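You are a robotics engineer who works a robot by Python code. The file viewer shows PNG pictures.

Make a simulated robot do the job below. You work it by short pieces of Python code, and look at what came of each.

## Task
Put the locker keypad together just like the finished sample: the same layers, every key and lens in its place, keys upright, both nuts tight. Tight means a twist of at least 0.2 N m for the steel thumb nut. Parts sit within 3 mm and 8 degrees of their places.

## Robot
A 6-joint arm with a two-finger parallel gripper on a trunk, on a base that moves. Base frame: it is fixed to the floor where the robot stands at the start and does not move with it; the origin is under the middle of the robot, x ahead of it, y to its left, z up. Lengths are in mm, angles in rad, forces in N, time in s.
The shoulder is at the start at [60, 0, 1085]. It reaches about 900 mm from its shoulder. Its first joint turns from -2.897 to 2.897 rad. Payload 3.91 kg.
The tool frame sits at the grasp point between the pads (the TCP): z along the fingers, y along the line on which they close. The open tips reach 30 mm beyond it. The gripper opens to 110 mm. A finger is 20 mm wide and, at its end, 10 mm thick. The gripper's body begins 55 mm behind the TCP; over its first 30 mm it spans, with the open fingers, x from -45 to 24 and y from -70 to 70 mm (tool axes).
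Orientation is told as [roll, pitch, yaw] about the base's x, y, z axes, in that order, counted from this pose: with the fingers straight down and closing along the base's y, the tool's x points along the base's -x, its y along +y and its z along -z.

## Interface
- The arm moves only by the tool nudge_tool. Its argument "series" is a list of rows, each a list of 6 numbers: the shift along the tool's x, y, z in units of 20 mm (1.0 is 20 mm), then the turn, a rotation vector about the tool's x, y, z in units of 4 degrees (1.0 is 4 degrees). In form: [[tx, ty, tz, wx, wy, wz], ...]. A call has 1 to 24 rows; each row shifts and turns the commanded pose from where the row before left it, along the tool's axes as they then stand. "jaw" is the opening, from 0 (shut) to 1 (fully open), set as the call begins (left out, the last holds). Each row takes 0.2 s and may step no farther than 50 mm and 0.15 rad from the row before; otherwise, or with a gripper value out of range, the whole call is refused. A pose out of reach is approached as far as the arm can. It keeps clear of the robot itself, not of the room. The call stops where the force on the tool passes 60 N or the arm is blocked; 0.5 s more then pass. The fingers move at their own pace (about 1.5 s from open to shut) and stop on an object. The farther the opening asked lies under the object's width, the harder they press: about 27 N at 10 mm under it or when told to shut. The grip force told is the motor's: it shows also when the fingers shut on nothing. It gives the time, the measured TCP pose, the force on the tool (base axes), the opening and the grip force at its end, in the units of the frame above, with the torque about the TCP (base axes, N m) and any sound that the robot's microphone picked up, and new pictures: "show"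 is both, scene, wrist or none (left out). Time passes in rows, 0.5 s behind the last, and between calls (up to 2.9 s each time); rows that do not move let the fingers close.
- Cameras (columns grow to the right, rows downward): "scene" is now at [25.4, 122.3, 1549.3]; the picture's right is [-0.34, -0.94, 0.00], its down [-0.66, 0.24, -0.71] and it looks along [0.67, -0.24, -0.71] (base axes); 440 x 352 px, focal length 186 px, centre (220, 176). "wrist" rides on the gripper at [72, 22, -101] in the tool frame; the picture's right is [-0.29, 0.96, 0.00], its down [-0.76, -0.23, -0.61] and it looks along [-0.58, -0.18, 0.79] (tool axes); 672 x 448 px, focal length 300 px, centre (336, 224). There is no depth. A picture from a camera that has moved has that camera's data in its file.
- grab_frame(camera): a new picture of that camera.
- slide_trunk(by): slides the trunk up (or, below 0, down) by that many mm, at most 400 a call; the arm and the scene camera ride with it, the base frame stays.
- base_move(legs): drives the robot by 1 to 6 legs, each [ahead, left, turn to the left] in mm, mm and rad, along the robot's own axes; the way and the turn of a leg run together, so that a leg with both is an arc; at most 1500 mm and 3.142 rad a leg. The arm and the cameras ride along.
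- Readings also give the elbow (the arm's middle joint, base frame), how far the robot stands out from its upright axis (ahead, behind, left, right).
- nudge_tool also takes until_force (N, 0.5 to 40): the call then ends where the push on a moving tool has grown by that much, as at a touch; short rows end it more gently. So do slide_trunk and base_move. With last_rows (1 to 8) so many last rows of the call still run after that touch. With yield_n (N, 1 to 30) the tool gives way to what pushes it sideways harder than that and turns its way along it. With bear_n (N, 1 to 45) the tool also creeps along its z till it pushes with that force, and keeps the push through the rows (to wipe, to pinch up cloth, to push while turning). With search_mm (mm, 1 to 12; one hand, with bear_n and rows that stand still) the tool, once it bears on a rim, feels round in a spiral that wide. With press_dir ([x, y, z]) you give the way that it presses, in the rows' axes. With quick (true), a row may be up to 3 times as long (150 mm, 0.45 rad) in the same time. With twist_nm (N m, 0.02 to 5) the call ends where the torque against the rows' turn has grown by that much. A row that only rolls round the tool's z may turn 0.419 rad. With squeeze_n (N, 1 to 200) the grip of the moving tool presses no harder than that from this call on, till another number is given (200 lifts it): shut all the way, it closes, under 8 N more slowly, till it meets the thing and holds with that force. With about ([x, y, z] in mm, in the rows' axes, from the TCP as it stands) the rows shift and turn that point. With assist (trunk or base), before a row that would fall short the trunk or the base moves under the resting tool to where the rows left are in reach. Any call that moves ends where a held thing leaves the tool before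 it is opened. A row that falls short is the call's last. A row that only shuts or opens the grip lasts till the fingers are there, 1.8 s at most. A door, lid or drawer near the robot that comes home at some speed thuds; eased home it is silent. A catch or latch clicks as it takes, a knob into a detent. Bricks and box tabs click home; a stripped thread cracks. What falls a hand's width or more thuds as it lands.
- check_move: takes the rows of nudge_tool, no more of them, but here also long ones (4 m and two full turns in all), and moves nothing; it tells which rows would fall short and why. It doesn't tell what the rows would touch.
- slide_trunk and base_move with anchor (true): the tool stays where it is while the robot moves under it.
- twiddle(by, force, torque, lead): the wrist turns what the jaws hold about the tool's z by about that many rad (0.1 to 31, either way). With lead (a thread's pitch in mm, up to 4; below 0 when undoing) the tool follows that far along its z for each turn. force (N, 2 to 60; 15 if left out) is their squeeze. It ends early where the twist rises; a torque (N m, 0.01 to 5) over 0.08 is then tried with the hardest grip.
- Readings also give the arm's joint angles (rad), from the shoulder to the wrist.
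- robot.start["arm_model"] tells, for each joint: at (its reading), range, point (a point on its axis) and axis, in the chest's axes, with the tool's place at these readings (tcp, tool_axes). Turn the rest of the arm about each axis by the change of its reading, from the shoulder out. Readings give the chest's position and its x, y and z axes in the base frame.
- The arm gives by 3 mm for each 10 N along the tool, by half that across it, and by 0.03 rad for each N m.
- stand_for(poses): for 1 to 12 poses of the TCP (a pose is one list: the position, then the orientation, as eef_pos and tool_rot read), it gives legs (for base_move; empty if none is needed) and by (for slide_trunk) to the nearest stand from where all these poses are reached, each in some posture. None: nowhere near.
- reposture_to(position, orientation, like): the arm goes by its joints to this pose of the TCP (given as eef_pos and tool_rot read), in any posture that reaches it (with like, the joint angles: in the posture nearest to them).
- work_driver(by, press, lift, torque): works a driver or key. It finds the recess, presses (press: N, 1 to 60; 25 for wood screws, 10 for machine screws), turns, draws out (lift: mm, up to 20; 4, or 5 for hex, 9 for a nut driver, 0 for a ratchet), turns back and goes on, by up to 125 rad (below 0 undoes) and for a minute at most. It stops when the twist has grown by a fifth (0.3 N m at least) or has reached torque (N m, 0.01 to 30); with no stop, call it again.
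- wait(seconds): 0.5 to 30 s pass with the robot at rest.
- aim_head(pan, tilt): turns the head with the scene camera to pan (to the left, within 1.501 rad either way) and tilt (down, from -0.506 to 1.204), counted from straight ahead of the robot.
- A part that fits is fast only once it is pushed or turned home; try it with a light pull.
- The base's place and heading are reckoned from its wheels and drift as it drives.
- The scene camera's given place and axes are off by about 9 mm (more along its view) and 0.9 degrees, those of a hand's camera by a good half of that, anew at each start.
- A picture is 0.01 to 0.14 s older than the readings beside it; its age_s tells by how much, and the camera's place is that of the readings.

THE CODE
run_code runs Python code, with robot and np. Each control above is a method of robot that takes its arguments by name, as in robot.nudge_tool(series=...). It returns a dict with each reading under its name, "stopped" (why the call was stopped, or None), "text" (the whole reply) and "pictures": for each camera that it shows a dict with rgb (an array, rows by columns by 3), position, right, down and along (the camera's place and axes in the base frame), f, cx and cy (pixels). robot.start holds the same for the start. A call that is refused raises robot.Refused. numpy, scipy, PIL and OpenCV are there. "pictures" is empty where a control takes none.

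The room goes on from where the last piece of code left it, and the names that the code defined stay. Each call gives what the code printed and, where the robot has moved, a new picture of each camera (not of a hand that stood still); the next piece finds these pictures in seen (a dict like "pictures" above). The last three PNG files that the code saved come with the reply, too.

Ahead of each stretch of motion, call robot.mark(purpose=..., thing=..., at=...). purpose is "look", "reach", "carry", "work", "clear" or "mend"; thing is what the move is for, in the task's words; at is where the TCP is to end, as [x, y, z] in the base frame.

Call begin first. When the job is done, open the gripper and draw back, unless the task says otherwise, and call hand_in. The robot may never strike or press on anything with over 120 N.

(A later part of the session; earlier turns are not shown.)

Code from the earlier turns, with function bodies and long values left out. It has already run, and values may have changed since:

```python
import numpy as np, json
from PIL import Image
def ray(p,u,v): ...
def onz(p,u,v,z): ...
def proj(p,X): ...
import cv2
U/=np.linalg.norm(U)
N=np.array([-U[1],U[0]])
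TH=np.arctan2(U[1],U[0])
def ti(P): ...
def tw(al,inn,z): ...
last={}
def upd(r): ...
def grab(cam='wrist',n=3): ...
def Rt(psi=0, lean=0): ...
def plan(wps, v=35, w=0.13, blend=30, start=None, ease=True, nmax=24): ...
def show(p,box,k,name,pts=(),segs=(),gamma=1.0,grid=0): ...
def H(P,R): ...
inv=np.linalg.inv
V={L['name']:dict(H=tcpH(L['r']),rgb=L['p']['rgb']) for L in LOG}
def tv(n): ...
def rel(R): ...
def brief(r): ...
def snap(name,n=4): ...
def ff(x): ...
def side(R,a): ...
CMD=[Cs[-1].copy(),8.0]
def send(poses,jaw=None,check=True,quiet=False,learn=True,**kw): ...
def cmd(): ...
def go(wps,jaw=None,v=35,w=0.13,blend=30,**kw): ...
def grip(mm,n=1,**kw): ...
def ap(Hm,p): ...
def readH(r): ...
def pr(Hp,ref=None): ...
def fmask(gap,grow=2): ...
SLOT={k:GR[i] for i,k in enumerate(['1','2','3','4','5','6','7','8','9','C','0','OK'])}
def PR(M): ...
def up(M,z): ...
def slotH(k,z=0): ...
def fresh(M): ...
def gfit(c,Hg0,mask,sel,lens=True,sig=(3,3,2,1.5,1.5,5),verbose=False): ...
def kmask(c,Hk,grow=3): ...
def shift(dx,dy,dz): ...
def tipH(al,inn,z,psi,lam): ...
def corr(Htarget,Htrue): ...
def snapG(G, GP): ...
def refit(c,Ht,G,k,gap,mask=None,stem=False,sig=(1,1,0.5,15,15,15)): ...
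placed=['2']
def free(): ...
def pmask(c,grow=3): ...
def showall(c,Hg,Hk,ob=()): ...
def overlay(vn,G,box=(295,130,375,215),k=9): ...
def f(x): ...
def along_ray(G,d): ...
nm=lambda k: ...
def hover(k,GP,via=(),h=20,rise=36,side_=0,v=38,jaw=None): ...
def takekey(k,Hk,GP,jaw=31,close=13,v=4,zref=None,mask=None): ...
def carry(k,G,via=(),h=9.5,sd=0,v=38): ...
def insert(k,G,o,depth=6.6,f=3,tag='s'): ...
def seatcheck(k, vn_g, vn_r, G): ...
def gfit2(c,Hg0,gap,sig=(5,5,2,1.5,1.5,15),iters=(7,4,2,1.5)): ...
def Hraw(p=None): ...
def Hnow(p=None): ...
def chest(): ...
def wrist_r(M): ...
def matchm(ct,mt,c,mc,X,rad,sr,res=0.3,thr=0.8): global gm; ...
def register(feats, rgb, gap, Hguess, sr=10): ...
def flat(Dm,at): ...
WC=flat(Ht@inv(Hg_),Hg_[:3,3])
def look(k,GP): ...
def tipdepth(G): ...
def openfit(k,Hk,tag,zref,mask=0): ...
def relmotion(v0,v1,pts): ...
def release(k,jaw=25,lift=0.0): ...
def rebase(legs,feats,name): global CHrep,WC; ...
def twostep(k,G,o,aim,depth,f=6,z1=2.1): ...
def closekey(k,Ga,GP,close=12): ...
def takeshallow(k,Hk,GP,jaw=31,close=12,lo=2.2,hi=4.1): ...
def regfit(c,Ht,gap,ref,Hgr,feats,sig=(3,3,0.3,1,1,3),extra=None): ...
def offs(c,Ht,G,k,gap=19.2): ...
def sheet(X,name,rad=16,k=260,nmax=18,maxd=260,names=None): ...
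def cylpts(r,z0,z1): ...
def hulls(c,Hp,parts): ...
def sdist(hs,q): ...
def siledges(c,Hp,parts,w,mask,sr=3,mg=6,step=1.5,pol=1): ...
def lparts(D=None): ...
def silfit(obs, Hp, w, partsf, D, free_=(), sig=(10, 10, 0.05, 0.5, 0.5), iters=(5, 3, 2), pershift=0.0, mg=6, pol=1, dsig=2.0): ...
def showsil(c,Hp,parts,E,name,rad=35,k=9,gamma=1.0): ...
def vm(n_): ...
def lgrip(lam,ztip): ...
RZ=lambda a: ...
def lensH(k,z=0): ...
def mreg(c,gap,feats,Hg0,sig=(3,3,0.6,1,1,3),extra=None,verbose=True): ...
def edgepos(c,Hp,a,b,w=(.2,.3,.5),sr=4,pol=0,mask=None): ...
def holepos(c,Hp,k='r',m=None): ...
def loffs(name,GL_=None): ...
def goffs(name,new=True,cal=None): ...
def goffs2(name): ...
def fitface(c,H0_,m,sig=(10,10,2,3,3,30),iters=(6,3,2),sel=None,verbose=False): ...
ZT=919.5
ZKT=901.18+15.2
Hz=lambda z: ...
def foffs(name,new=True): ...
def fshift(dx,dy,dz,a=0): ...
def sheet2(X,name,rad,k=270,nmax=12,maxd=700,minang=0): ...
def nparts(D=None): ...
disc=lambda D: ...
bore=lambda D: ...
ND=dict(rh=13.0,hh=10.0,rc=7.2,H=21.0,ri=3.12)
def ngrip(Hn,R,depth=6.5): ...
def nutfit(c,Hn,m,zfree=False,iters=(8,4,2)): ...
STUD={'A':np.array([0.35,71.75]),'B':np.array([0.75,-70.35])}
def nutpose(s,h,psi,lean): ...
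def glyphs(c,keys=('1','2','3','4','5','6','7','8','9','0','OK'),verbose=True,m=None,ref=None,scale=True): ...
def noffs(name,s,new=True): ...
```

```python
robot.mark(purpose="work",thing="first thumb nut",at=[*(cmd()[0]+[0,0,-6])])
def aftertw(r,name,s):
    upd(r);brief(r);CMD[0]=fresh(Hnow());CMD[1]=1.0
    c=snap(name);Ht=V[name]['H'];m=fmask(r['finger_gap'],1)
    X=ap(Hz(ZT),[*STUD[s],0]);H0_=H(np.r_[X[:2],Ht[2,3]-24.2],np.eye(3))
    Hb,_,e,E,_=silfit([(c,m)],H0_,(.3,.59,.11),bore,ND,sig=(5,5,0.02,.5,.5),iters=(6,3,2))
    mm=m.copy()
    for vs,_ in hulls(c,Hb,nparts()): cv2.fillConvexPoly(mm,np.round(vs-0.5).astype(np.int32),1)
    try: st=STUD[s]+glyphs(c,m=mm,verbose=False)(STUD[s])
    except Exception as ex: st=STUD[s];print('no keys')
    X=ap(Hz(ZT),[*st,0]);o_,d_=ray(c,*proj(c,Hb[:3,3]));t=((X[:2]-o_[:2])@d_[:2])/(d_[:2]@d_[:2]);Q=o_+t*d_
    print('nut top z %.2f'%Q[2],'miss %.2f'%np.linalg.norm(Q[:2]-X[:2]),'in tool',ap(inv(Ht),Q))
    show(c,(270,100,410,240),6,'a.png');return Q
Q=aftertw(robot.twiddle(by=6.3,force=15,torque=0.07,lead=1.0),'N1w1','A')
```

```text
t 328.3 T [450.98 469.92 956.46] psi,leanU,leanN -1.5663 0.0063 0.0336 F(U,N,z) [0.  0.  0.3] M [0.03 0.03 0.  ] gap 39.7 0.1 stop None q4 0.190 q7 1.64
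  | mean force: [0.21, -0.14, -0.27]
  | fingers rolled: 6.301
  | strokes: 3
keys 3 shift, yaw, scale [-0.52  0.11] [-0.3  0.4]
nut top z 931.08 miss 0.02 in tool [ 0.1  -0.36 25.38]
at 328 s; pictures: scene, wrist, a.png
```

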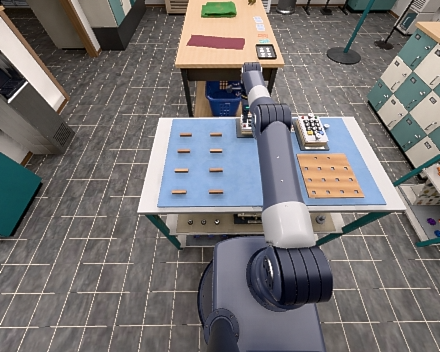

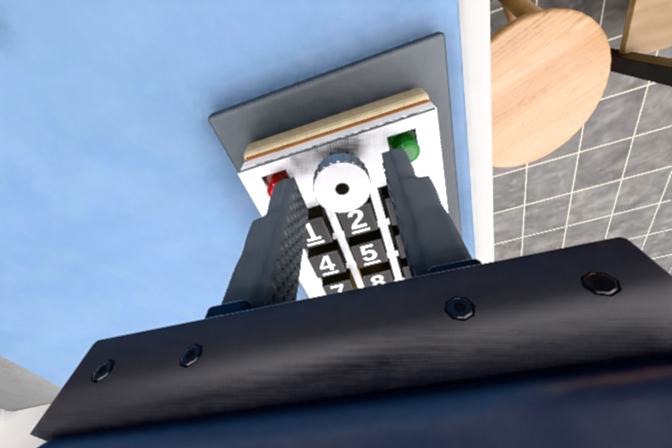

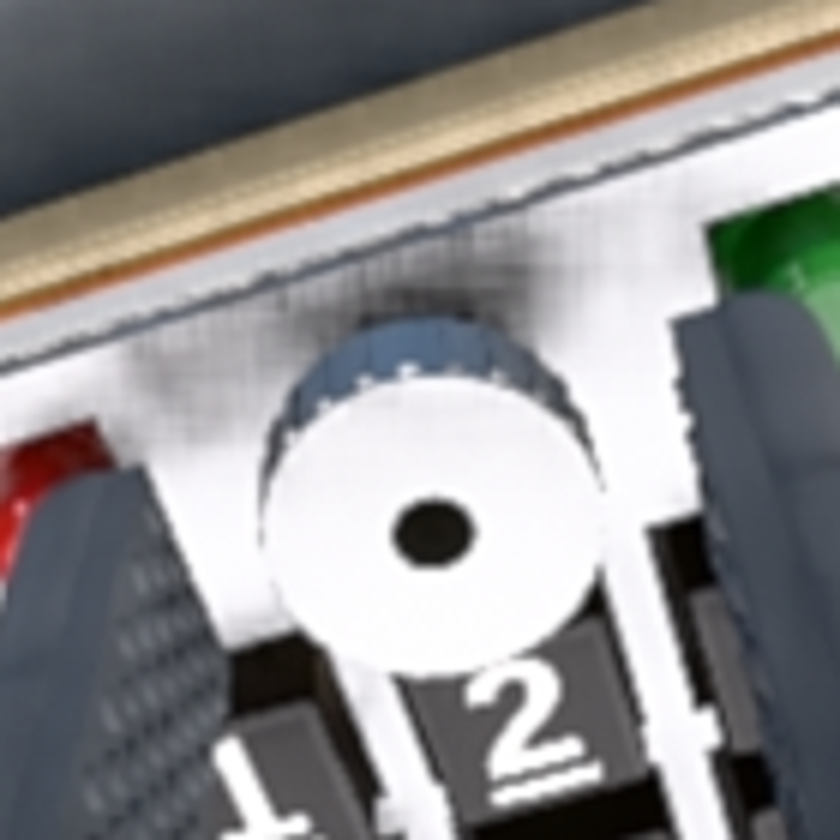

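```python
Q=aftertw(robot.twiddle(by=12.6,force=15,torque=0.3,lead=1.5),'N1w2','A')
```

```text
t 374.3 T [450.08 470.   954.11] psi,leanU,leanN -1.6219 0.0009 0.0259 F(U,N,z) [ 0.06 -0.22 -0.4 ] M [ 0.02 -0.    0.02] gap 37.4 0.1 stop None q4 0.166 q7 1.70
  | mean force: [-0.04, 0.0, -0.1]
  | fingers rolled: 12.601
  | strokes: 5
keys 3 shift, yaw, scale [-0.76 -0.24] [-0.1  1.2]
nut top z 929.10 miss 0.00 in tool [-1.26 -0.41 25.01]
at 374 s; pictures: scene, wrist, a.png
```

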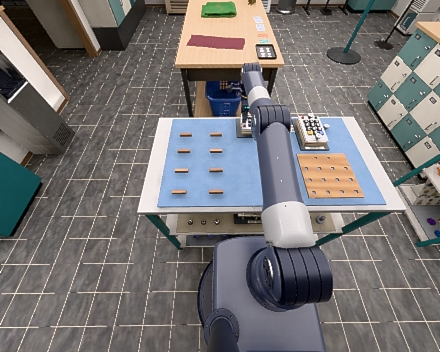

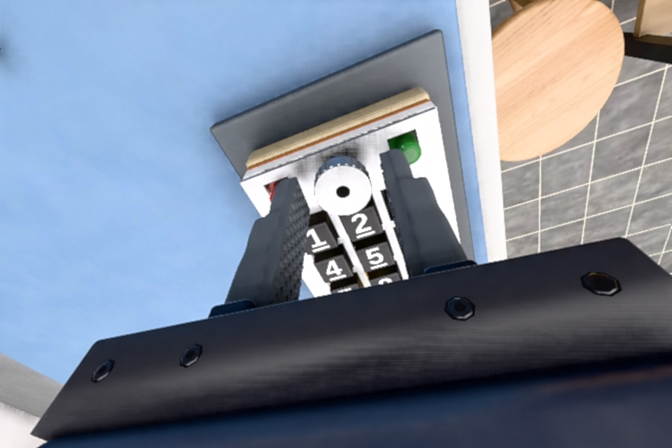

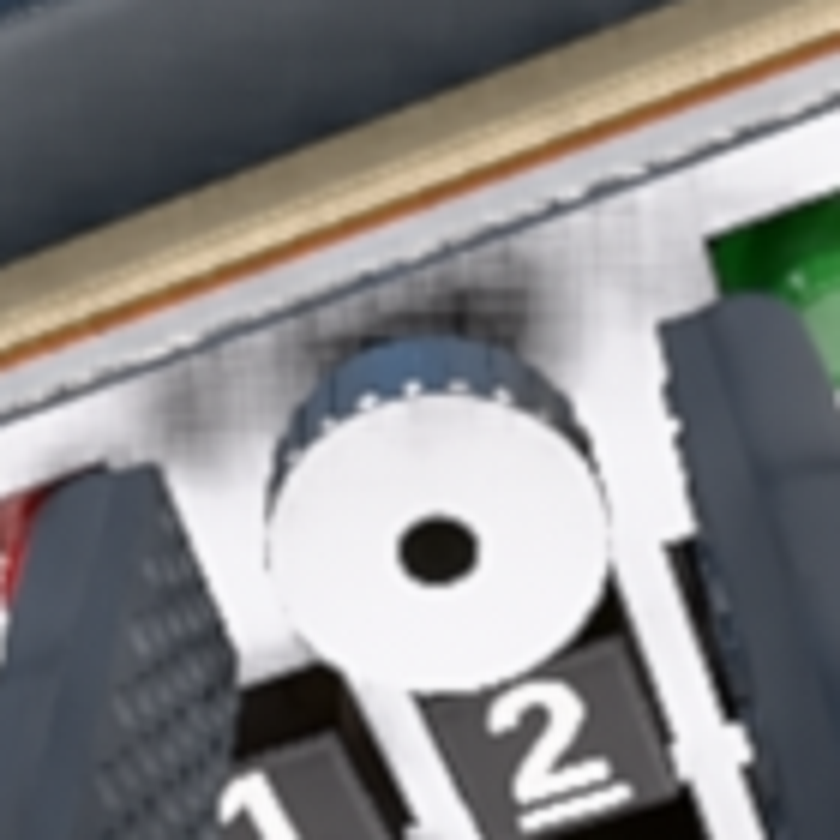

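```python
P,R=cmd()
r=send([(P+R@np.array([-0.8,0,0.5]),R)],learn=False,check=False)
Q=aftertw(robot.twiddle(by=28,force=15,torque=0.3,lead=1.0),'N1w3','A')
```

```text
t 374.8 T [452.07 470.12 953.04] psi,leanU,leanN -1.6210 0.0016 0.0259 F(U,N,z) [ 0.35 -0.27  0.  ] M [ 0.01  0.03 -0.01] gap 37.4 0.0 stop None q4 0.164 q7 1.69
  err UNz [ 1.2   0.15 -0.57] rot [-0.05 -0.72  0.86]
t 408.8 T [452.76 469.3  951.54] psi,leanU,leanN -2.2631 0.0016 0.0212 F(U,N,z) [-0.67  0.23 -0.2 ] M [-0.03 -0.03  0.  ] gap 37.4 0.0 stop the twist at the wrist rose to the torque asked for q4 0.157 q7 2.33
  | mean force: [0.15, 0.14, 0.09]
  | fingers rolled: 6.929
  | strokes: 4
  | stopped: the twist at the wrist rose to the torque asked for
keys 3 shift, yaw, scale [-0.87  0.01] [ 1.  -5.2]
nut top z 928.04 miss 0.08 in tool [ 1.07 -0.56 23.51]
at 409 s; pictures: scene, wrist, a.png
```

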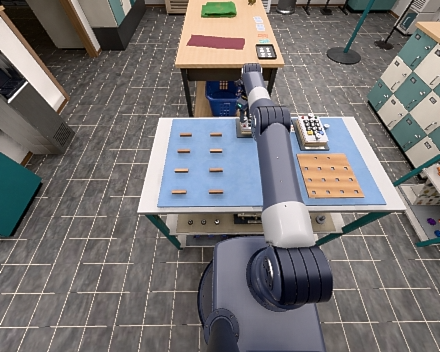

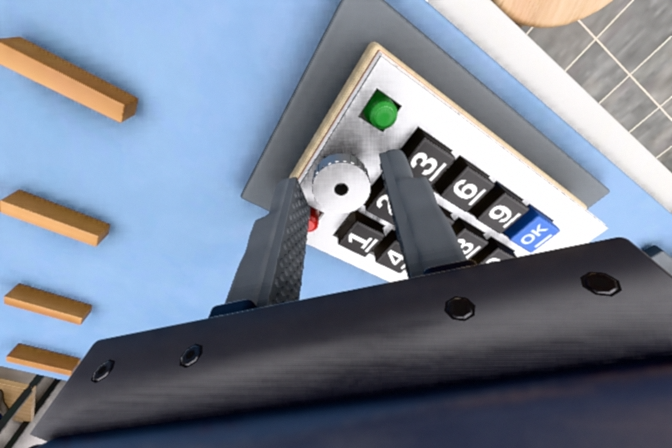

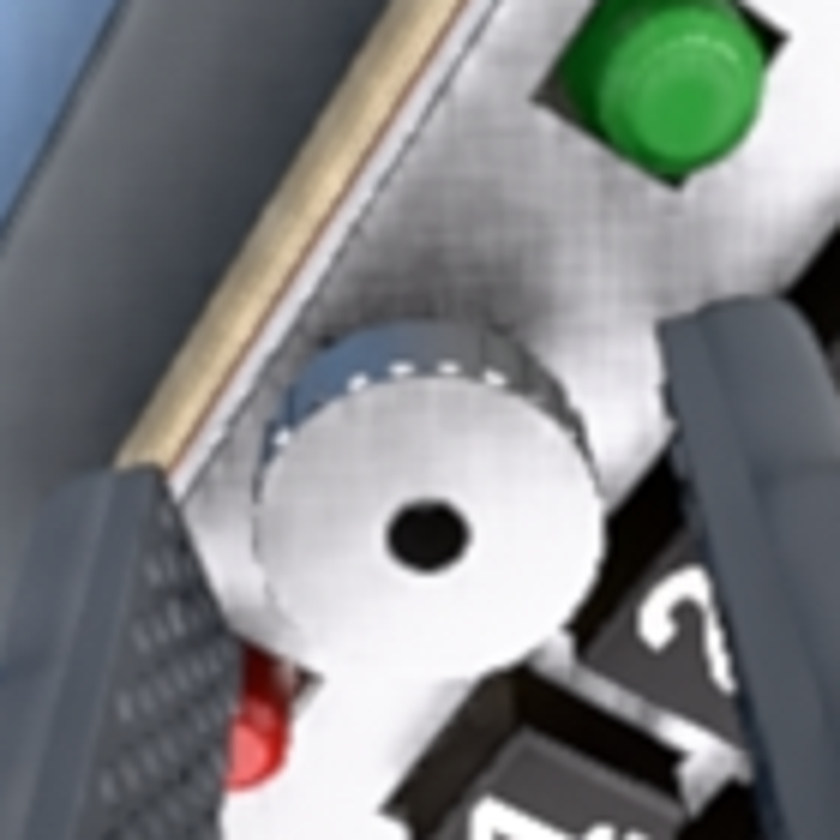

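```python
placed.append('nutA')
for n_ in['k2h','kCh','k8h','k5h','B0','k9h','k3h','kOKh','B2','k6h','N1w3']:
    r_=V[n_]['r'];Hr0=readH(r_);Wc=V[n_]['H']@inv(Hr0);ch=ap(Wc,r_['chest position'])
    print(n_,ti(ch).round(1),r_['robot x, y, heading'],[v for k,v in r_.items() if k.startswith('stands out')],ti(V[n_]['H'][:3,3]).round(0),rel(V[n_]['H'][:3,:3]).round(2))
Cx=chest();print(ti(Cx[:3,3]),np.arctan2(Cx[1,0],Cx[0,0])-TH-np.pi/2,pr(WC,np.eye(4)))
for n_ in['k9h','k9a']:
    cc,m_=vm(n_);Hb,Db,e,E,_=silfit([(cc,m_)],H(tw(889.8,481.1,879),np.eye(3)),(.3,.59,.11),bore,ND,sig=(10,10,0.02,.5,.5),iters=(8,3,2));print(n_,ti(Hb[:3,3]),e)
S=Image.new('RGB',(1344,896))
for i,n_ in enumerate(['B0','k9h','B2','Lgh']): S.paste(Image.fromarray(V[n_]['rgb']),(672*(i%2),448*(i//2)))
S.save('a.png');print(last['text'])
```

```text
k2h [ 522.3 -287.3 1128.1] [1068.7, -642.0, 1.782] [[447.0, 296.0, 296.0, 296.0]] [439. 123. 925.] [ 0.09 -0.02  0.17]
kCh [ 525.2 -285.4 1128.9] [1068.7, -642.0, 1.782] [[789.0, 296.0, 430.0, 296.0]] [124. 462. 918.] [ 0.68 -0.34  0.42]
k8h [ 523.7 -284.7 1127.1] [1068.7, -642.0, 1.782] [[800.0, 296.0, 296.0, 296.0]] [339. 474. 922.] [ 0.45 -0.09  0.18]
k5h [ 524.7 -284.7 1129. ] [1068.7, -642.0, 1.782] [[778.0, 296.0, 296.0, 296.0]] [662. 452. 923.] [0.02 0.   0.08]
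B0 [ 521.5 -285.2 1129. ] [1068.7, -642.0, 1.782] [[782.0, 296.0, 296.0, 296.0]] [ 498.  440. 1008.] [-1.09  0.19  0.1 ]
k9h [ 618.9 -286.  1126.5] [1163.1, -623.9, 1.776] [[776.0, 296.0, 296.0, 363.0]] [944. 443. 921.] [-1.07  0.33  0.18]
k3h [ 618.9 -283.5 1124.6] [1163.1, -623.9, 1.776] [[717.0, 296.0, 296.0, 296.0]] [639. 368. 921.] [-1.73  0.24 -0.04]
kOKh [ 619.  -283.3 1127. ] [1163.1, -623.9, 1.776] [[737.0, 296.0, 296.0, 296.0]] [676. 394. 924.] [ 1.44 -0.16  0.02]
B2 [ 503.5 -284.7 1128.6] [1045.7, -639.8, 1.777] [[624.0, 296.0, 296.0, 296.0]] [571. 301. 982.] [-0.12  0.02  0.16]
k6h [ 503.  -285.9 1128.1] [1045.7, -639.8, 1.776] [[625.0, 296.0, 296.0, 296.0]] [572. 302. 925.] [-0.12  0.02  0.16]
N1w3 [ 502. -284. 1130.] [1045.7, -639.8, 1.776] [[844.0, 296.0, 296.0, 296.0]] [453. 469. 952.] [-2.26  0.    0.02]
[ 501.6  -285.8  1128.44] 0.01566481414064258 [-0.82 -5.3   0.  ] rot [0.   0.   4.31]
k9h [889.2  479.86 879.  ] 0.17045636168316491
k9a [889.26 479.99 879.  ] 0.1941739954194759
time: 408.8
eef_pos: [853.9, 89.7, 950.9]
tool_rot: [0.018, 0.013, -0.501]
wrist_force: [-0.7, 0.1, -0.2]
mean force: [0.15, 0.14, 0.09]
ft_torque: [-0.02, -0.03, 0.0]
finger_gap: 37.4
finger_force: 0.0
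joint angles: [-0.054, 1.454, 0.0, 0.157, -0.003, 1.508, 2.334]
elbow: [940.3, -238.4, 1202.2]
trunk travel left (down, up): [-569.0, 21.0]
robot x, y, heading: [1045.7, -639.8, 1.776]
stands out: [844.0, 296.0, 296.0, 296.0]
chest position: [1045.5, -640.7, 1128.6]
chest axes: [[-0.2053, 0.9787, -0.0015], [-0.9787, -0.2053, -0.0005], [-0.0008, 0.0014, 1.0]]
head pan, tilt: [-0.002, 1.002]
fingers rolled: 6.929
strokes: 4
stopped: the twist at the wrist rose to the torque asked for
at 409 s; pictures: a.png
```

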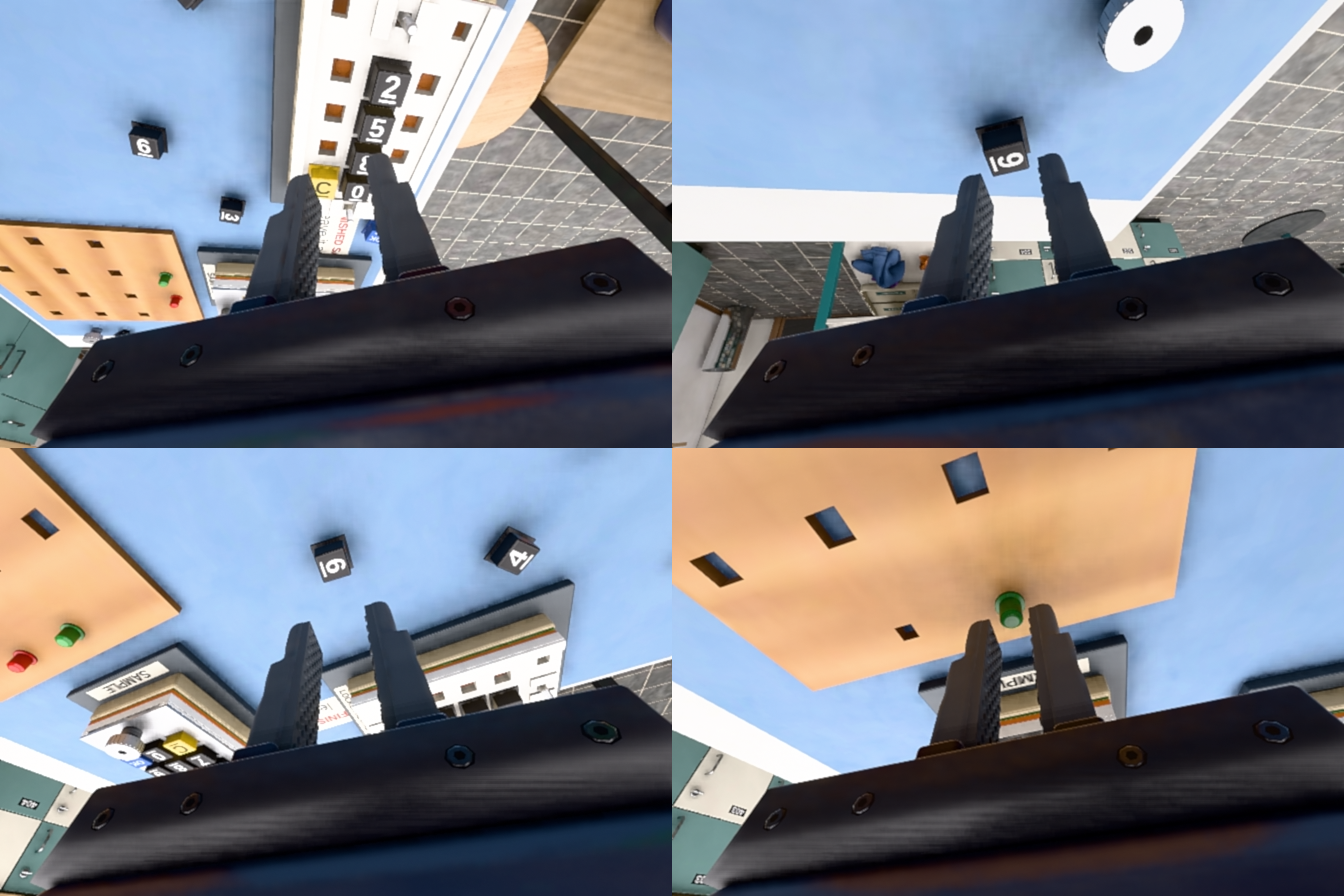

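```python
ps_=grab('scene',6);sc=dict(ps_);sc['position']=ap(WC,ps_['position'])
for k_ in('right','down','along'): sc[k_]=WC[:3,:3]@np.array(ps_[k_])
def circ(al,z,r=296): 
    P_=[tw(al+r*np.cos(a),-286+r*np.sin(a),z) for a in np.linspace(0,2*np.pi,49)];uv=proj(sc,np.array(P_));return [(uv[i],uv[i+1]) for i in range(48)]
show(sc,(120,130,440,352),5,'a.png',segs=circ(840,0),gamma=0.75,grid=20)
print(ti(sc['position']))
for u_,v_ in((316,247),(180,249),(392,190),(412,245)): print((u_,v_),ti(onz(sc,u_,v_,0)))
```

```text
[ 347.96 -270.66 1574.8 ]
(316, 247) [1120.71   64.47    0.  ]
(180, 249) [22.82 33.58  0.  ]
(392, 190) [1988.72  598.89    0.  ]
(412, 245) [1906.07   91.11    0.  ]
at 409 s; pictures: a.png
```

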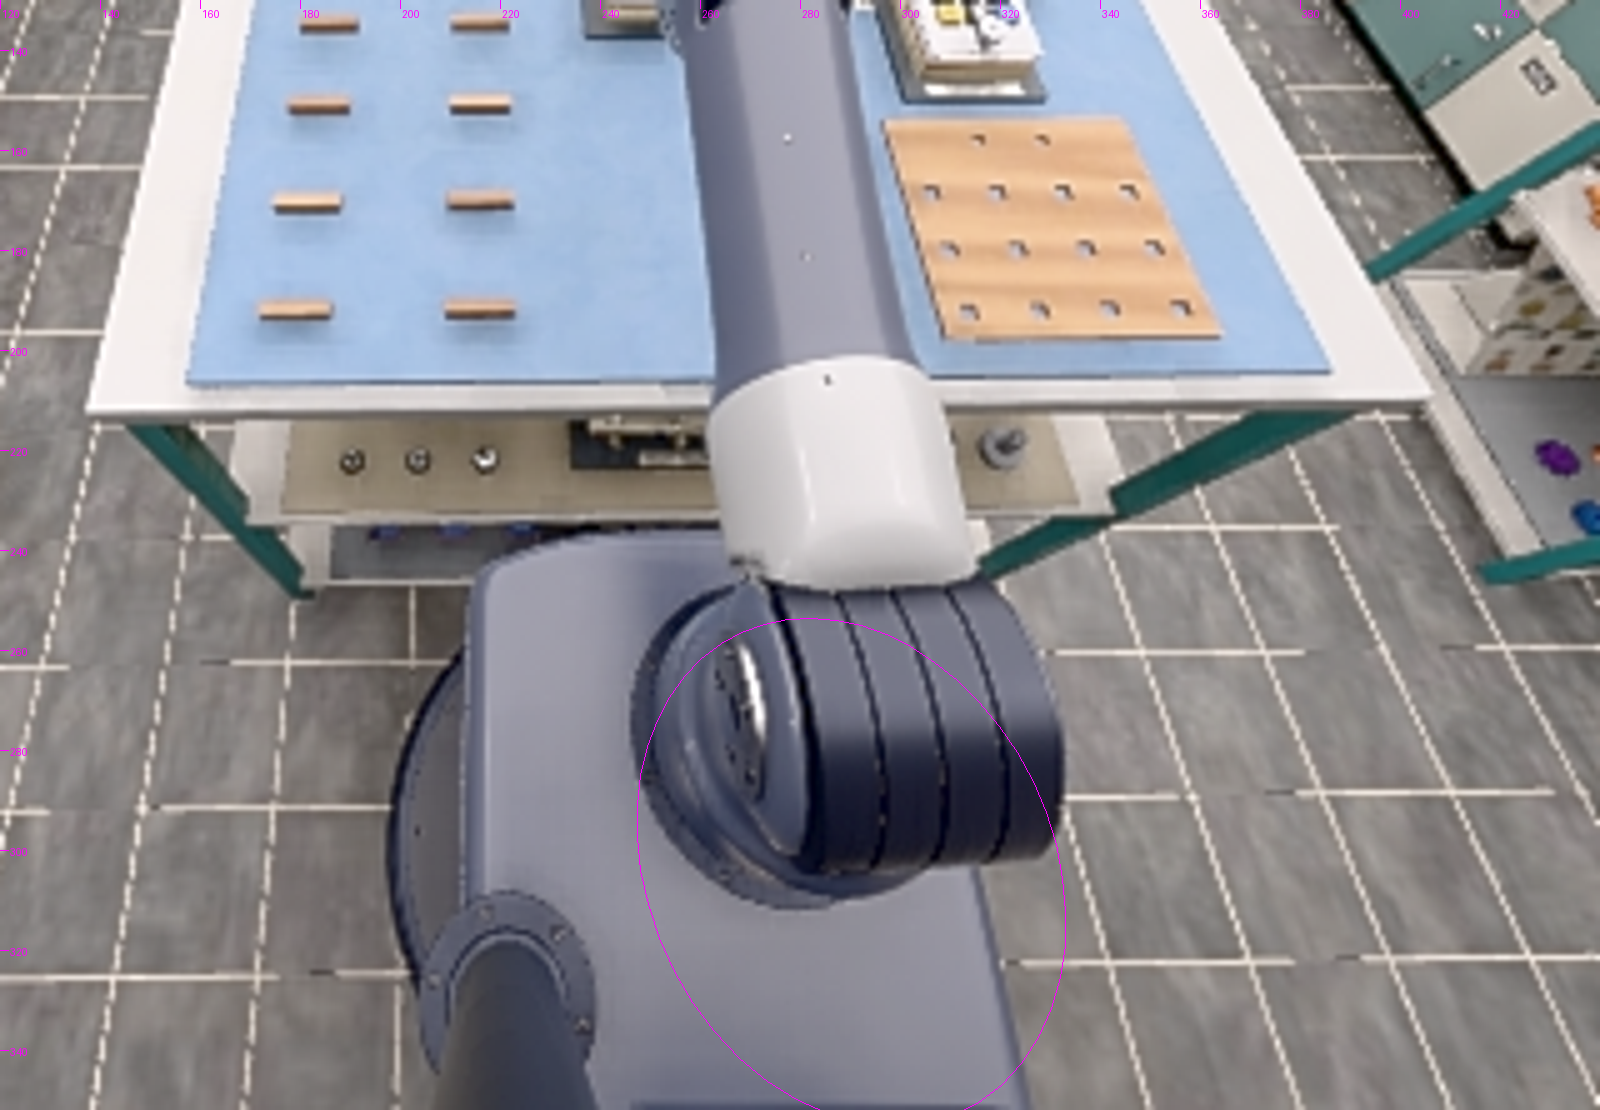

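```python
R2=side(Rt(-1.57,0),0.058)
HN2=H(tw(889.2,480.2,879.0),np.eye(3));Hgp=ngrip(HN2,R2)
D_b=338.0
Hv=H(tw(889.2-D_b,466,990),R2);print(wrist_r(Hv))
P,R=cmd()
robot.mark(purpose="clear",thing="first thumb nut",at=[*Hv[:3,3]])
r=go([(P+[0,0,38]-3*np.r_[N,0],R),PR(Hv)],v=26,w=0.14,blend=16)
c=snap('B3');show(c,(0,0,672,448),2,'a.png')
robot.mark(purpose="reach",thing="second thumb nut",at=[*Hgp[:3,3]])
Cx=chest();ax=np.arctan2(Cx[1,0],Cx[0,0]);fw=np.array([np.cos(ax),np.sin(ax)]);lf=np.array([-fw[1],fw[0]])
dv=D_b*U-1.0*N;leg=[float(dv@fw),float(dv@lf),0.0];print(leg)
Hb=Hnow();r=upd(robot.base_move(legs=[leg]));print(r['stopped'],r['robot x, y, heading'],r['chest position'],r['text'].split('\n')[14:])
CHrep=[np.array(r['chest position'])];p=grab(n=4);Hr_=Hraw(p);Ht=WC@Hr_;print('tool',ti(Ht[:3,3]),rel(Ht[:3,:3]),'chest',ti(chest()[:3,3]))
V['B4']=dict(H=Ht,H0=Ht,rgb=p['rgb'],r=dict(last,pictures=None));c=tv('B4')
show(c,(0,0,672,448),2,'b.png',pts=[proj(c,HN2[:3,3])])
```

```text
685.1741518991663
t 410.9 T [551.89 466.03 989.56] psi,leanU,leanN -1.5675 0.0001 0.0544 F(U,N,z) [ 0.39 -0.59 -0.3 ] M [0.   0.01 0.01] gap 37.4 0.0 stop None q4 0.274 q7 1.49
  err UNz [ 0.69  0.03 -0.44] rot [-3.54 -0.2   2.52]
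[-6.2944218793073725, -337.94286536810523, 0.0]
None [1377.3, -577.4, 1.789] [1374.2, -576.5, 1128.5] ['head pan, tilt: [-0.002, 1.002]']
tool [883.03 467.58 990.14] [-1.56 -0.    0.05] chest [ 836.8  -284.16 1128.5 ]
at 413 s; pictures: scene, wrist, a.png, b.png
```

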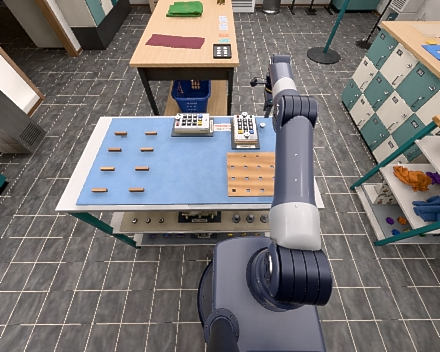

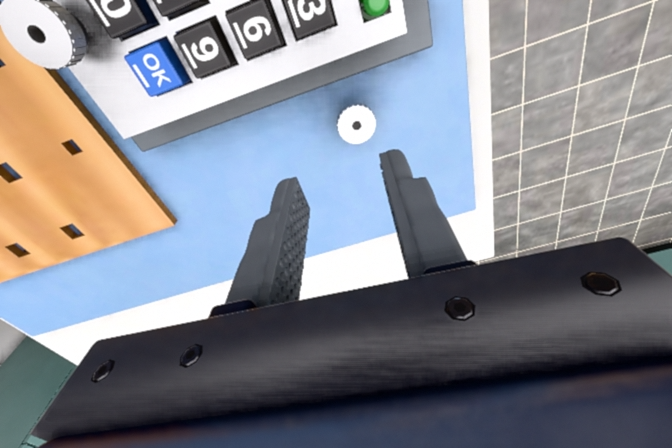

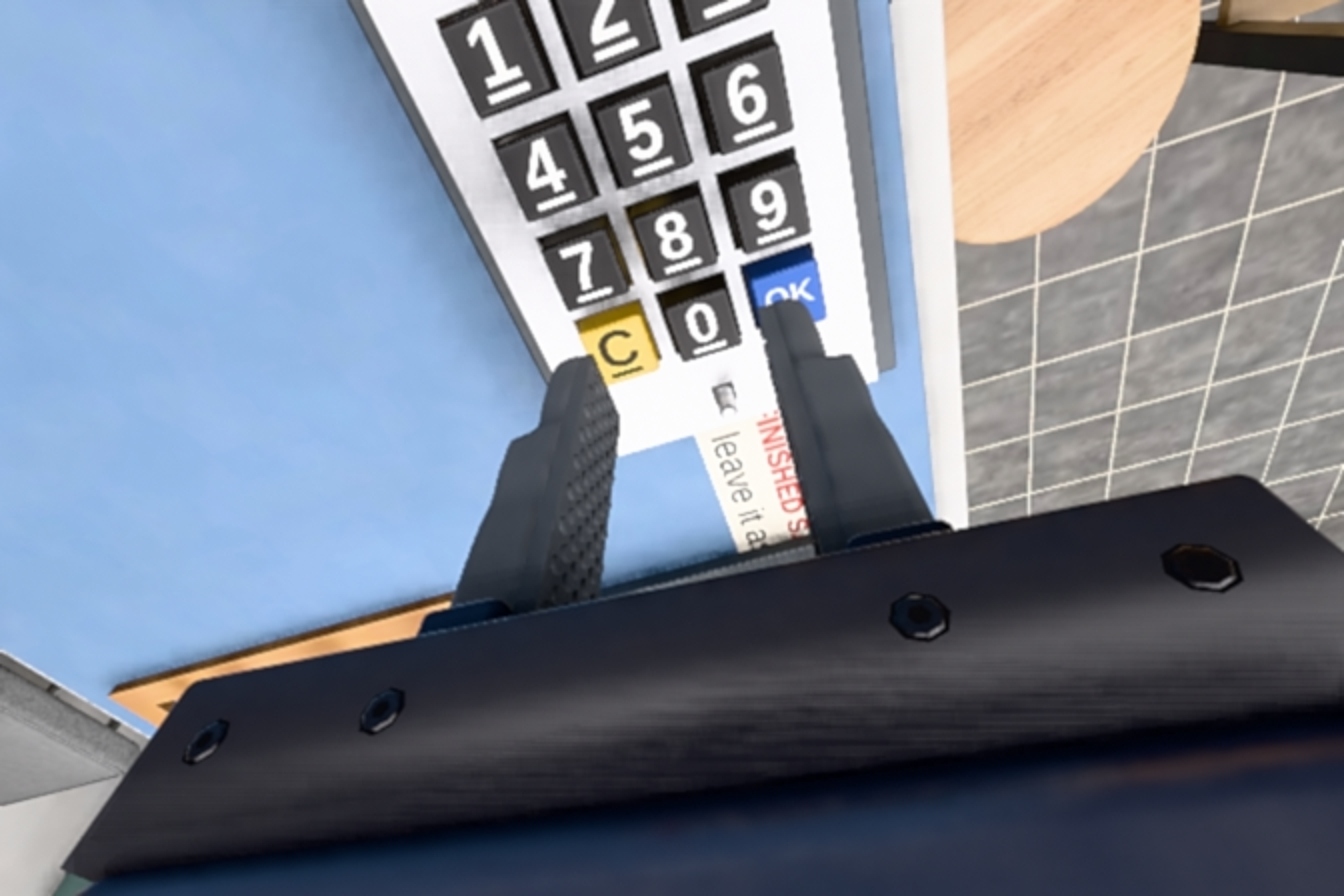

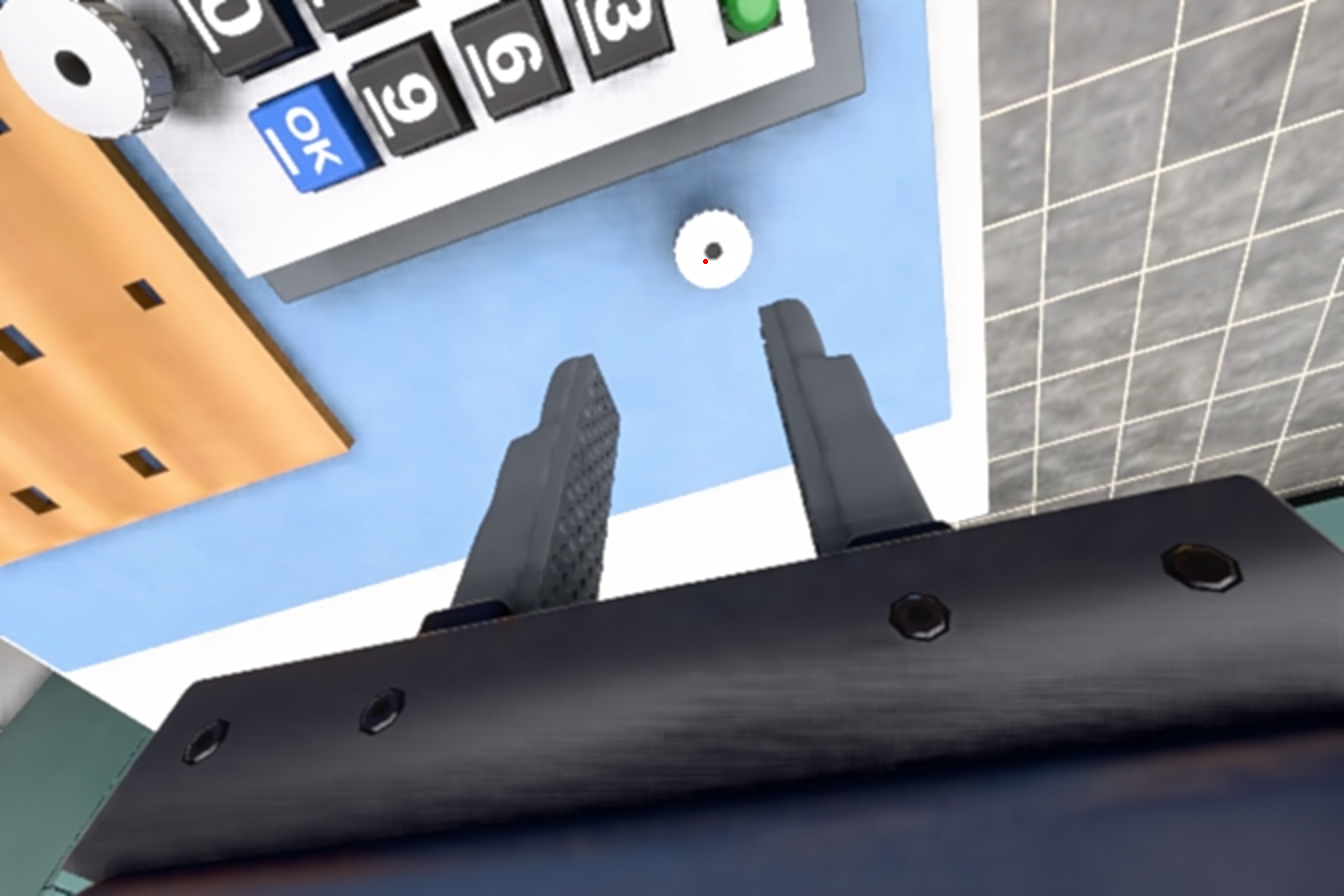

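```python
CMD[0]=fresh(flat(Ht@inv(Hb),Hb[:3,3])@CMD[0]);CMD[1]=4
m=fmask(last['finger_gap'],2);Xn=onz(c,356.7,125.3,879.0);HN2=nutfit(c,H(Xn,np.eye(3)),m,iters=(3,2,2))
Hgp=ngrip(HN2,R2,depth=6.3);print(wrist_r(Hgp),wrist_r(up(Hgp,30)))
if wrist_r(Hgp)>694.5:
    R2=side(Rt(-1.57,0),0.058+(wrist_r(Hgp)-694)/235);Hgp=ngrip(HN2,R2,depth=6.3);print(rel(R2),wrist_r(Hgp))
Hc_=corr(Hgp,Ht)
r=go([PR(up(Hc_,30)),PR(up(Hc_,10))],v=20,blend=10)
c=snap('N2h');m=fmask(r['finger_gap'],2);Hn=nutfit(c,HN2,m,iters=(6,3,2));print('in tool',(inv(V['N2h']['H'])@Hn)[:3,3])
```

```text
disc [886.32 483.97 879.01] 0.46 80 bore [886.58 483.95 879.01] 0.34 20 free z [884.86 483.85 883.48]
697.5332796095441 697.2636751440931
[-1.57 -0.    0.07] 694.1193757302732
t 414.6 T [886.79 481.59 911.59] psi,leanU,leanN -1.5750 0.0006 0.0717 F(U,N,z) [ 0.53  0.61 -0.2 ] M [ 0.01 -0.01  0.  ] gap 37.4 0.1 stop None q4 0.141 q7 1.50
  err UNz [ 0.55 -0.92 -0.73] rot [-2.65 -0.38 -3.72]
disc [886.23 483.35 879.01] 0.08 110 bore [886.2  483.37 879.01] 0.25 27 free z [886.19 483.35 879.08]
in tool [ 0.61 -0.56 32.62]
at 415 s; pictures: scene, wrist, a.png
```

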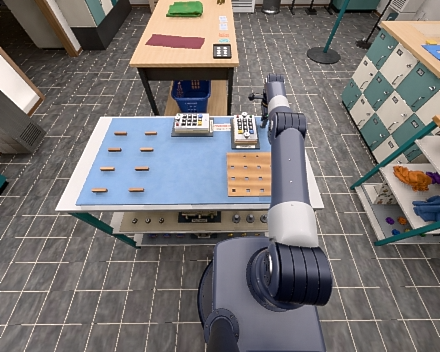

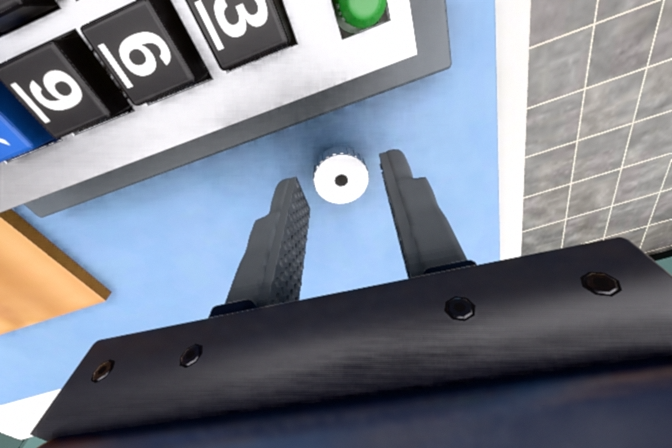

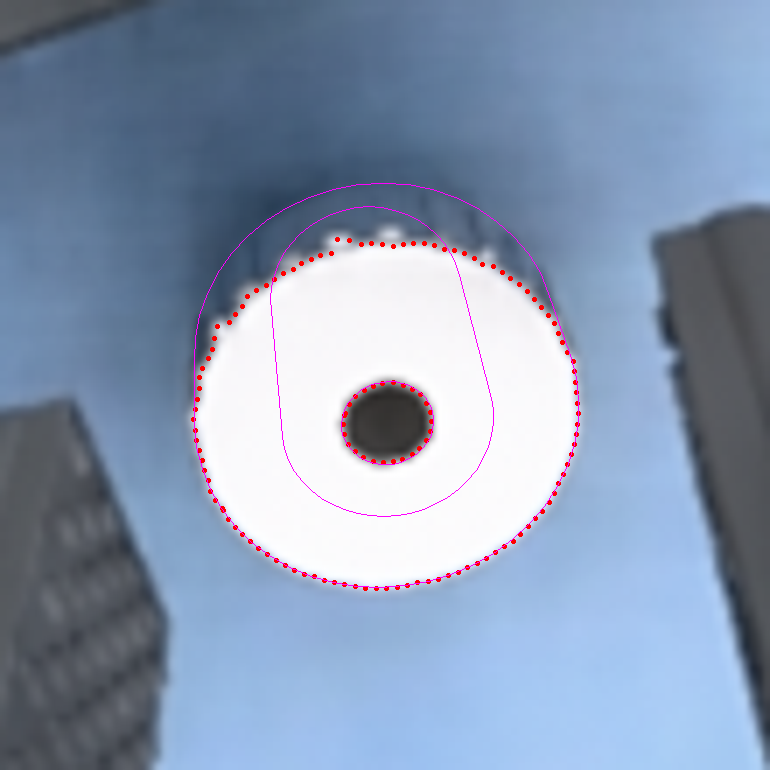

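```python
HN2=Hn;Hc_=corr(ngrip(HN2,R2,depth=6.5),V['N2h']['H']);print(ti(Hc_[:3,3])-ti(CMD[0][:3,3]))
r=send(plan([PR(Hc_)],v=4,start=cmd()),learn=False,quiet=True)
c=snap('N2a');m=fmask(r['finger_gap'],2);Hn=nutfit(c,HN2,m,iters=(5,3,2));t_=(inv(V['N2a']['H'])@Hn)[:3,3];print('in tool',t_)
assert abs(t_[0])<2 and abs(t_[1])<2 and 22<t_[2]<25.3
r=grip(17)
c=snap('N2g');m=fmask(r['finger_gap'],1);Hn=nutfit(c,Hn,m,iters=(4,3,2));Ht=V['N2g']['H']
Hn2,_,e,E,_=silfit([(c,m)],Hn,(1,0,0),disc,ND,sig=(10,10,0.3,80,80),iters=(3,2),pol=-1,mg=8)
print('in tool',(inv(Ht)@Hn)[:3,3],'axis',(inv(Ht)@Hn)[:3,2].round(3).tolist(),'| free tilt',(inv(Ht)@Hn2)[:3,3],(inv(Ht)@Hn2)[:3,2].round(3).tolist(),e)
```

```text
[-0.59  0.37 -9.12]
disc [886.1  484.79 879.03] 0.14 113 bore [886.07 484.8  879.03] 0.2 27 free z [885.78 484.84 879.61]
in tool [-0.64 -0.53 24.31]
t 416.5 T [885.68 482.76 903.39] psi,leanU,leanN -1.5653 0.0004 0.0784 F(U,N,z) [-0.3   0.57  0.8 ] M [-0.02  0.02  0.02] gap 25.4 21.2 stop None q4 0.152 q7 1.49
  | mean force: [-0.28, -0.01, 0.42]
  err UNz [-0.07  0.07  0.34] rot [ 3.33 -1.06  1.67]
disc [885.57 484.79 879.04] 0.08 73 bore [885.52 484.82 879.03] 0.22 28 free z [885.5  484.8  879.17]
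in tool [ 0.17  0.14 24.45] axis [-0.0, 0.078, -0.997] | free tilt [ 0.11  0.1  24.5 ] [0.007, 0.081, -0.997] 0.09505860829725066
at 417 s; pictures: scene, wrist, a.png
```

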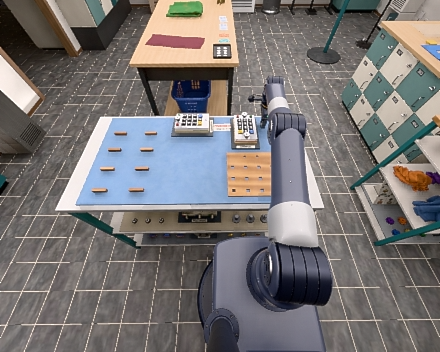

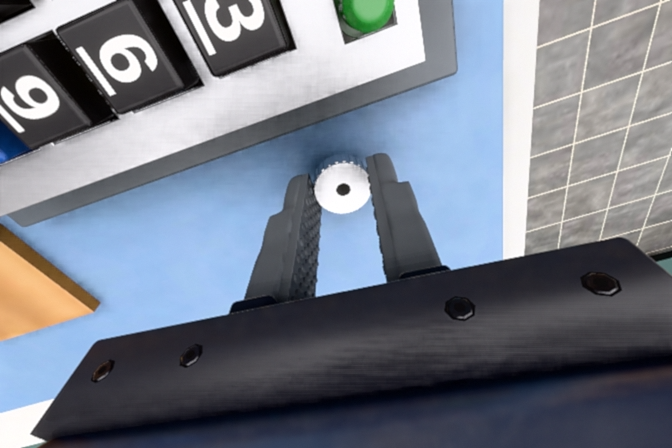

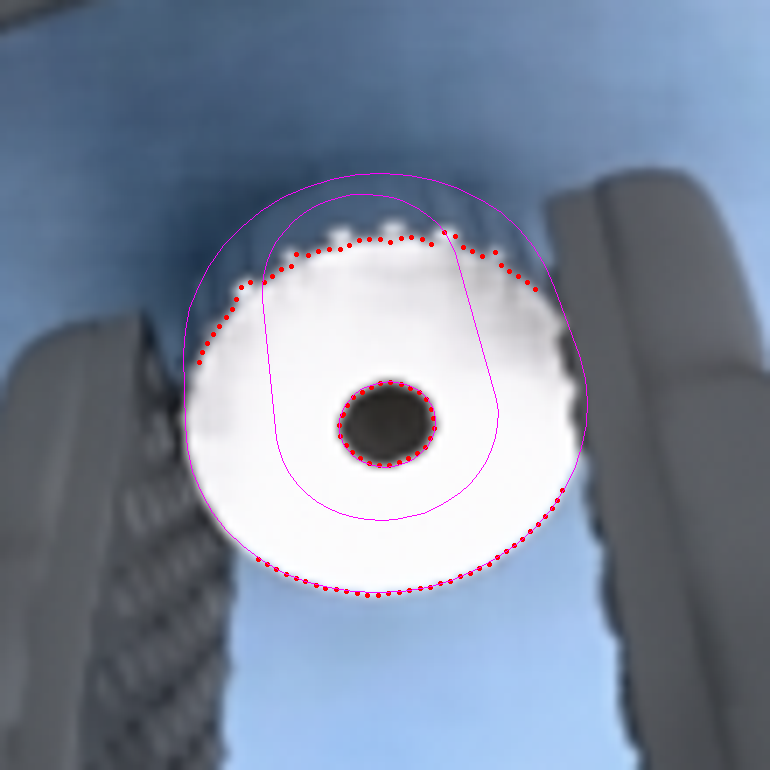

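```python
GN=fresh(inv(Ht)@Hn)
XB=ap(Hz(ZT),[*STUD['B'],0]);print(ti(XB))
robot.mark(purpose="carry",thing="second thumb nut",at=[*(XB+[0,0,38])])
P,R=cmd()
r=send([(P+[0,0,4],R)]+plan([(P+[0,0,45]-3*np.r_[N,0],R),(P+[0,0,87]-14*np.r_[N,0],R)],v=26,blend=20,start=(P+[0,0,4],R)))
c=snap('B5');m=fmask(r['finger_gap'],1);Ht=V['B5']['H']
Hn2,_,e,E,_=silfit([(c,m)],Ht@GN,(.3,.59,.11),bore,ND,sig=(3,3,0.02,1,1),iters=(3,2));print('bore in tool',(inv(Ht)@Hn2)[:3,3],GN[:3,3])
true_along=ti(Ht[:3,3])[0]+3.5
Cx=chest();ax=np.arctan2(Cx[1,0],Cx[0,0]);fw=np.array([np.cos(ax),np.sin(ax)]);lf=np.array([-fw[1],fw[0]])
dv=(ti(XB)[0]-true_along)*U;leg=[float(dv@fw),float(dv@lf),0.0];print(leg)
Hb=Hnow();r=upd(robot.base_move(legs=[leg]));print(r['stopped'],r['robot x, y, heading'],r['chest position'],r['text'].split('\n')[14:])
CHrep=[np.array(r['chest position'])];p=grab(n=4);Hr_=Hraw(p);Ht=WC@Hr_;print('tool',ti(Ht[:3,3]),rel(Ht[:3,:3]),'chest',ti(chest()[:3,3]))
V['B6']=dict(H=Ht,H0=Ht,rgb=p['rgb'],r=dict(last,pictures=None));c=tv('B6')
show(c,(0,0,672,448),2,'b.png',pts=[proj(c,XB)]+[proj(c,ap(Hz(ZKT),SLOT[k_])) for k_ in SLOT])
```

```text
[593.24 473.97 919.5 ]
t 418.2 T [885.86 468.11 989.64] psi,leanU,leanN -1.5658 0.0020 0.0719 F(U,N,z) [-0.49  0.61 -0.6 ] M [-0.04 -0.01 -0.03] gap 25.4 21.7 stop None q4 0.304 q7 1.49
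  err UNz [ 0.11 -0.58 -0.41] rot [-3.22 -2.62  1.24]
bore in tool [ 0.16  0.14 24.45] [ 0.17  0.14 24.45]
[5.759401097291569, 296.06871362736933, 0.0]
None [1082.3, -635.3, 1.785] [1083.1, -633.4, 1128.0] ['head pan, tilt: [-0.002, 1.002]']
tool [584.81 467.72 989.8 ] [-1.56  0.    0.07] chest [ 540.19 -284.73 1128.  ]
at 420 s; pictures: scene, wrist, b.png
```

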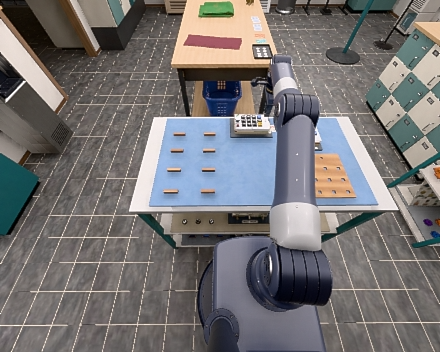

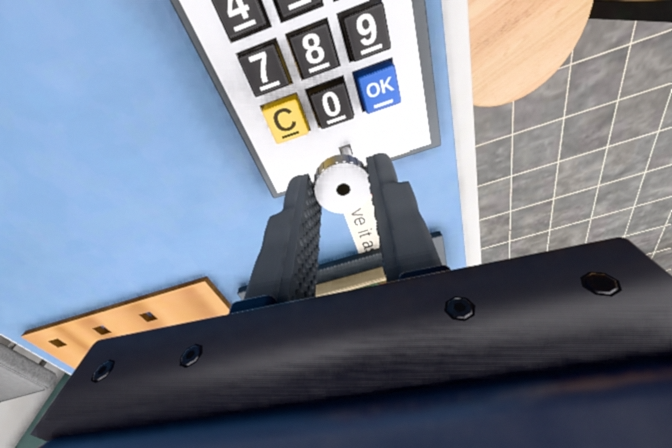

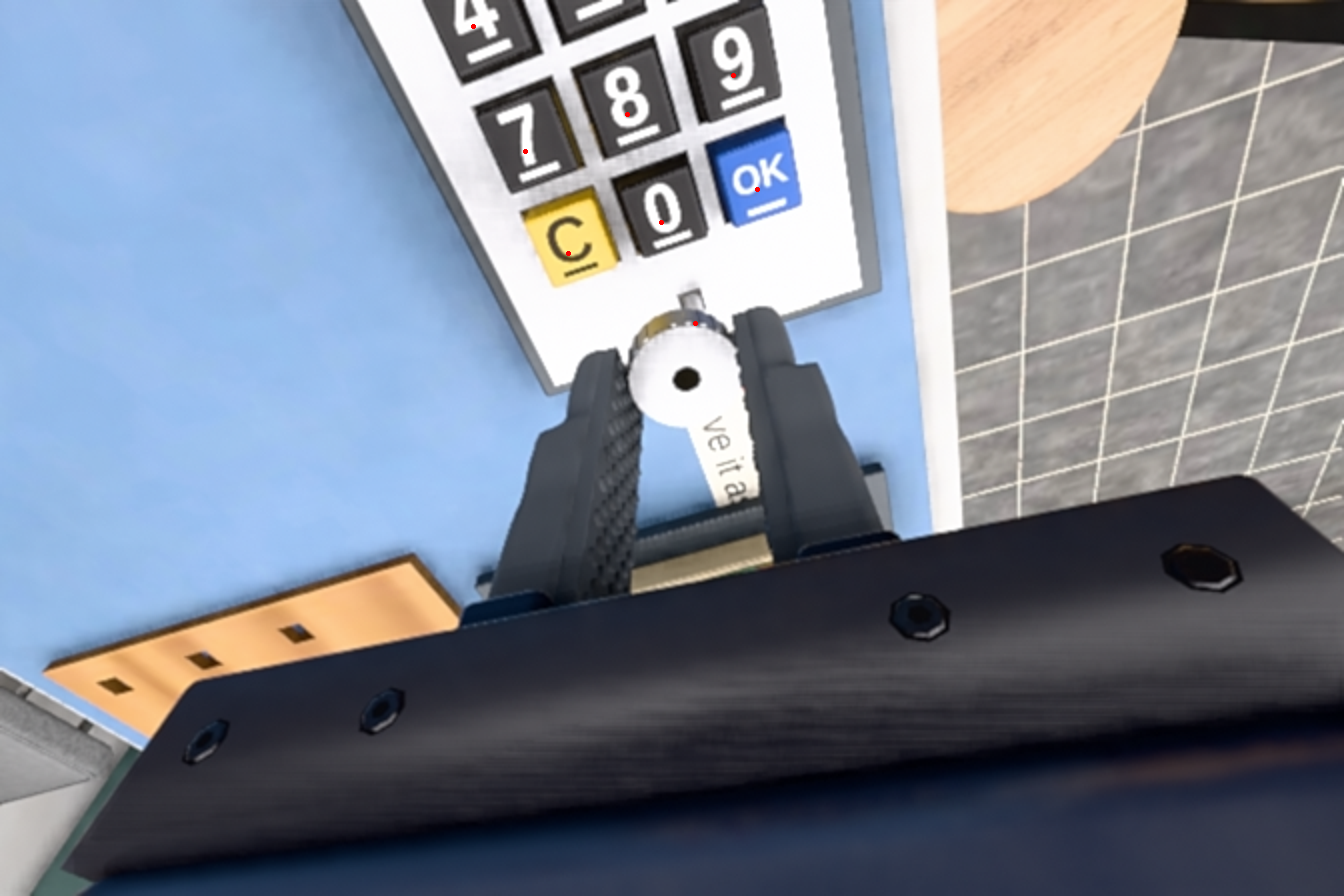

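```python
feats=[('Lgr',ap(Hz(ZKT),SLOT[k_]+[0,0.5,0]),5.5) for k_ in('7','8','9','0','OK')]
Htt=register(feats,p['rgb'],25.4,Ht)
WC=flat(Htt@inv(Hr_),Hr_[:3,3]);Hn_=Hnow(p);CMD[0]=fresh(flat(Hn_@inv(Hb),Hb[:3,3])@CMD[0]);CMD[1]=4
V['B6']['H']=Hn_;print('tool',ti(Hn_[:3,3]),rel(Hn_[:3,:3]),'cmd',ti(CMD[0][:3,3]),'chest',ti(chest()[:3,3]))
o=noffs('B6','B',False)
print('nut axis in the world',(Hn_@GN)[:3,2].round(3).tolist())
```

```text
register 5 [ 1.11 -0.61  0.01  0.    0.   -6.22] res 0.11
tool [585.78 466.9  989.8 ] [-1.57  0.    0.07] cmd [585.69 467.39 989.98] chest [ 536.48 -285.25 1128.  ]
nut in tool [ 0.18  0.15 24.45]
keys 5 shift, yaw, scale [-0.01 -0.02] [ 0.5 -0.1]
stud [  0.78 -70.36] collar from stud tip [-5.16  7.71 25.63]
nut axis in the world [-0.002, 0.006, 1.0]
at 420 s; pictures: a.png
```

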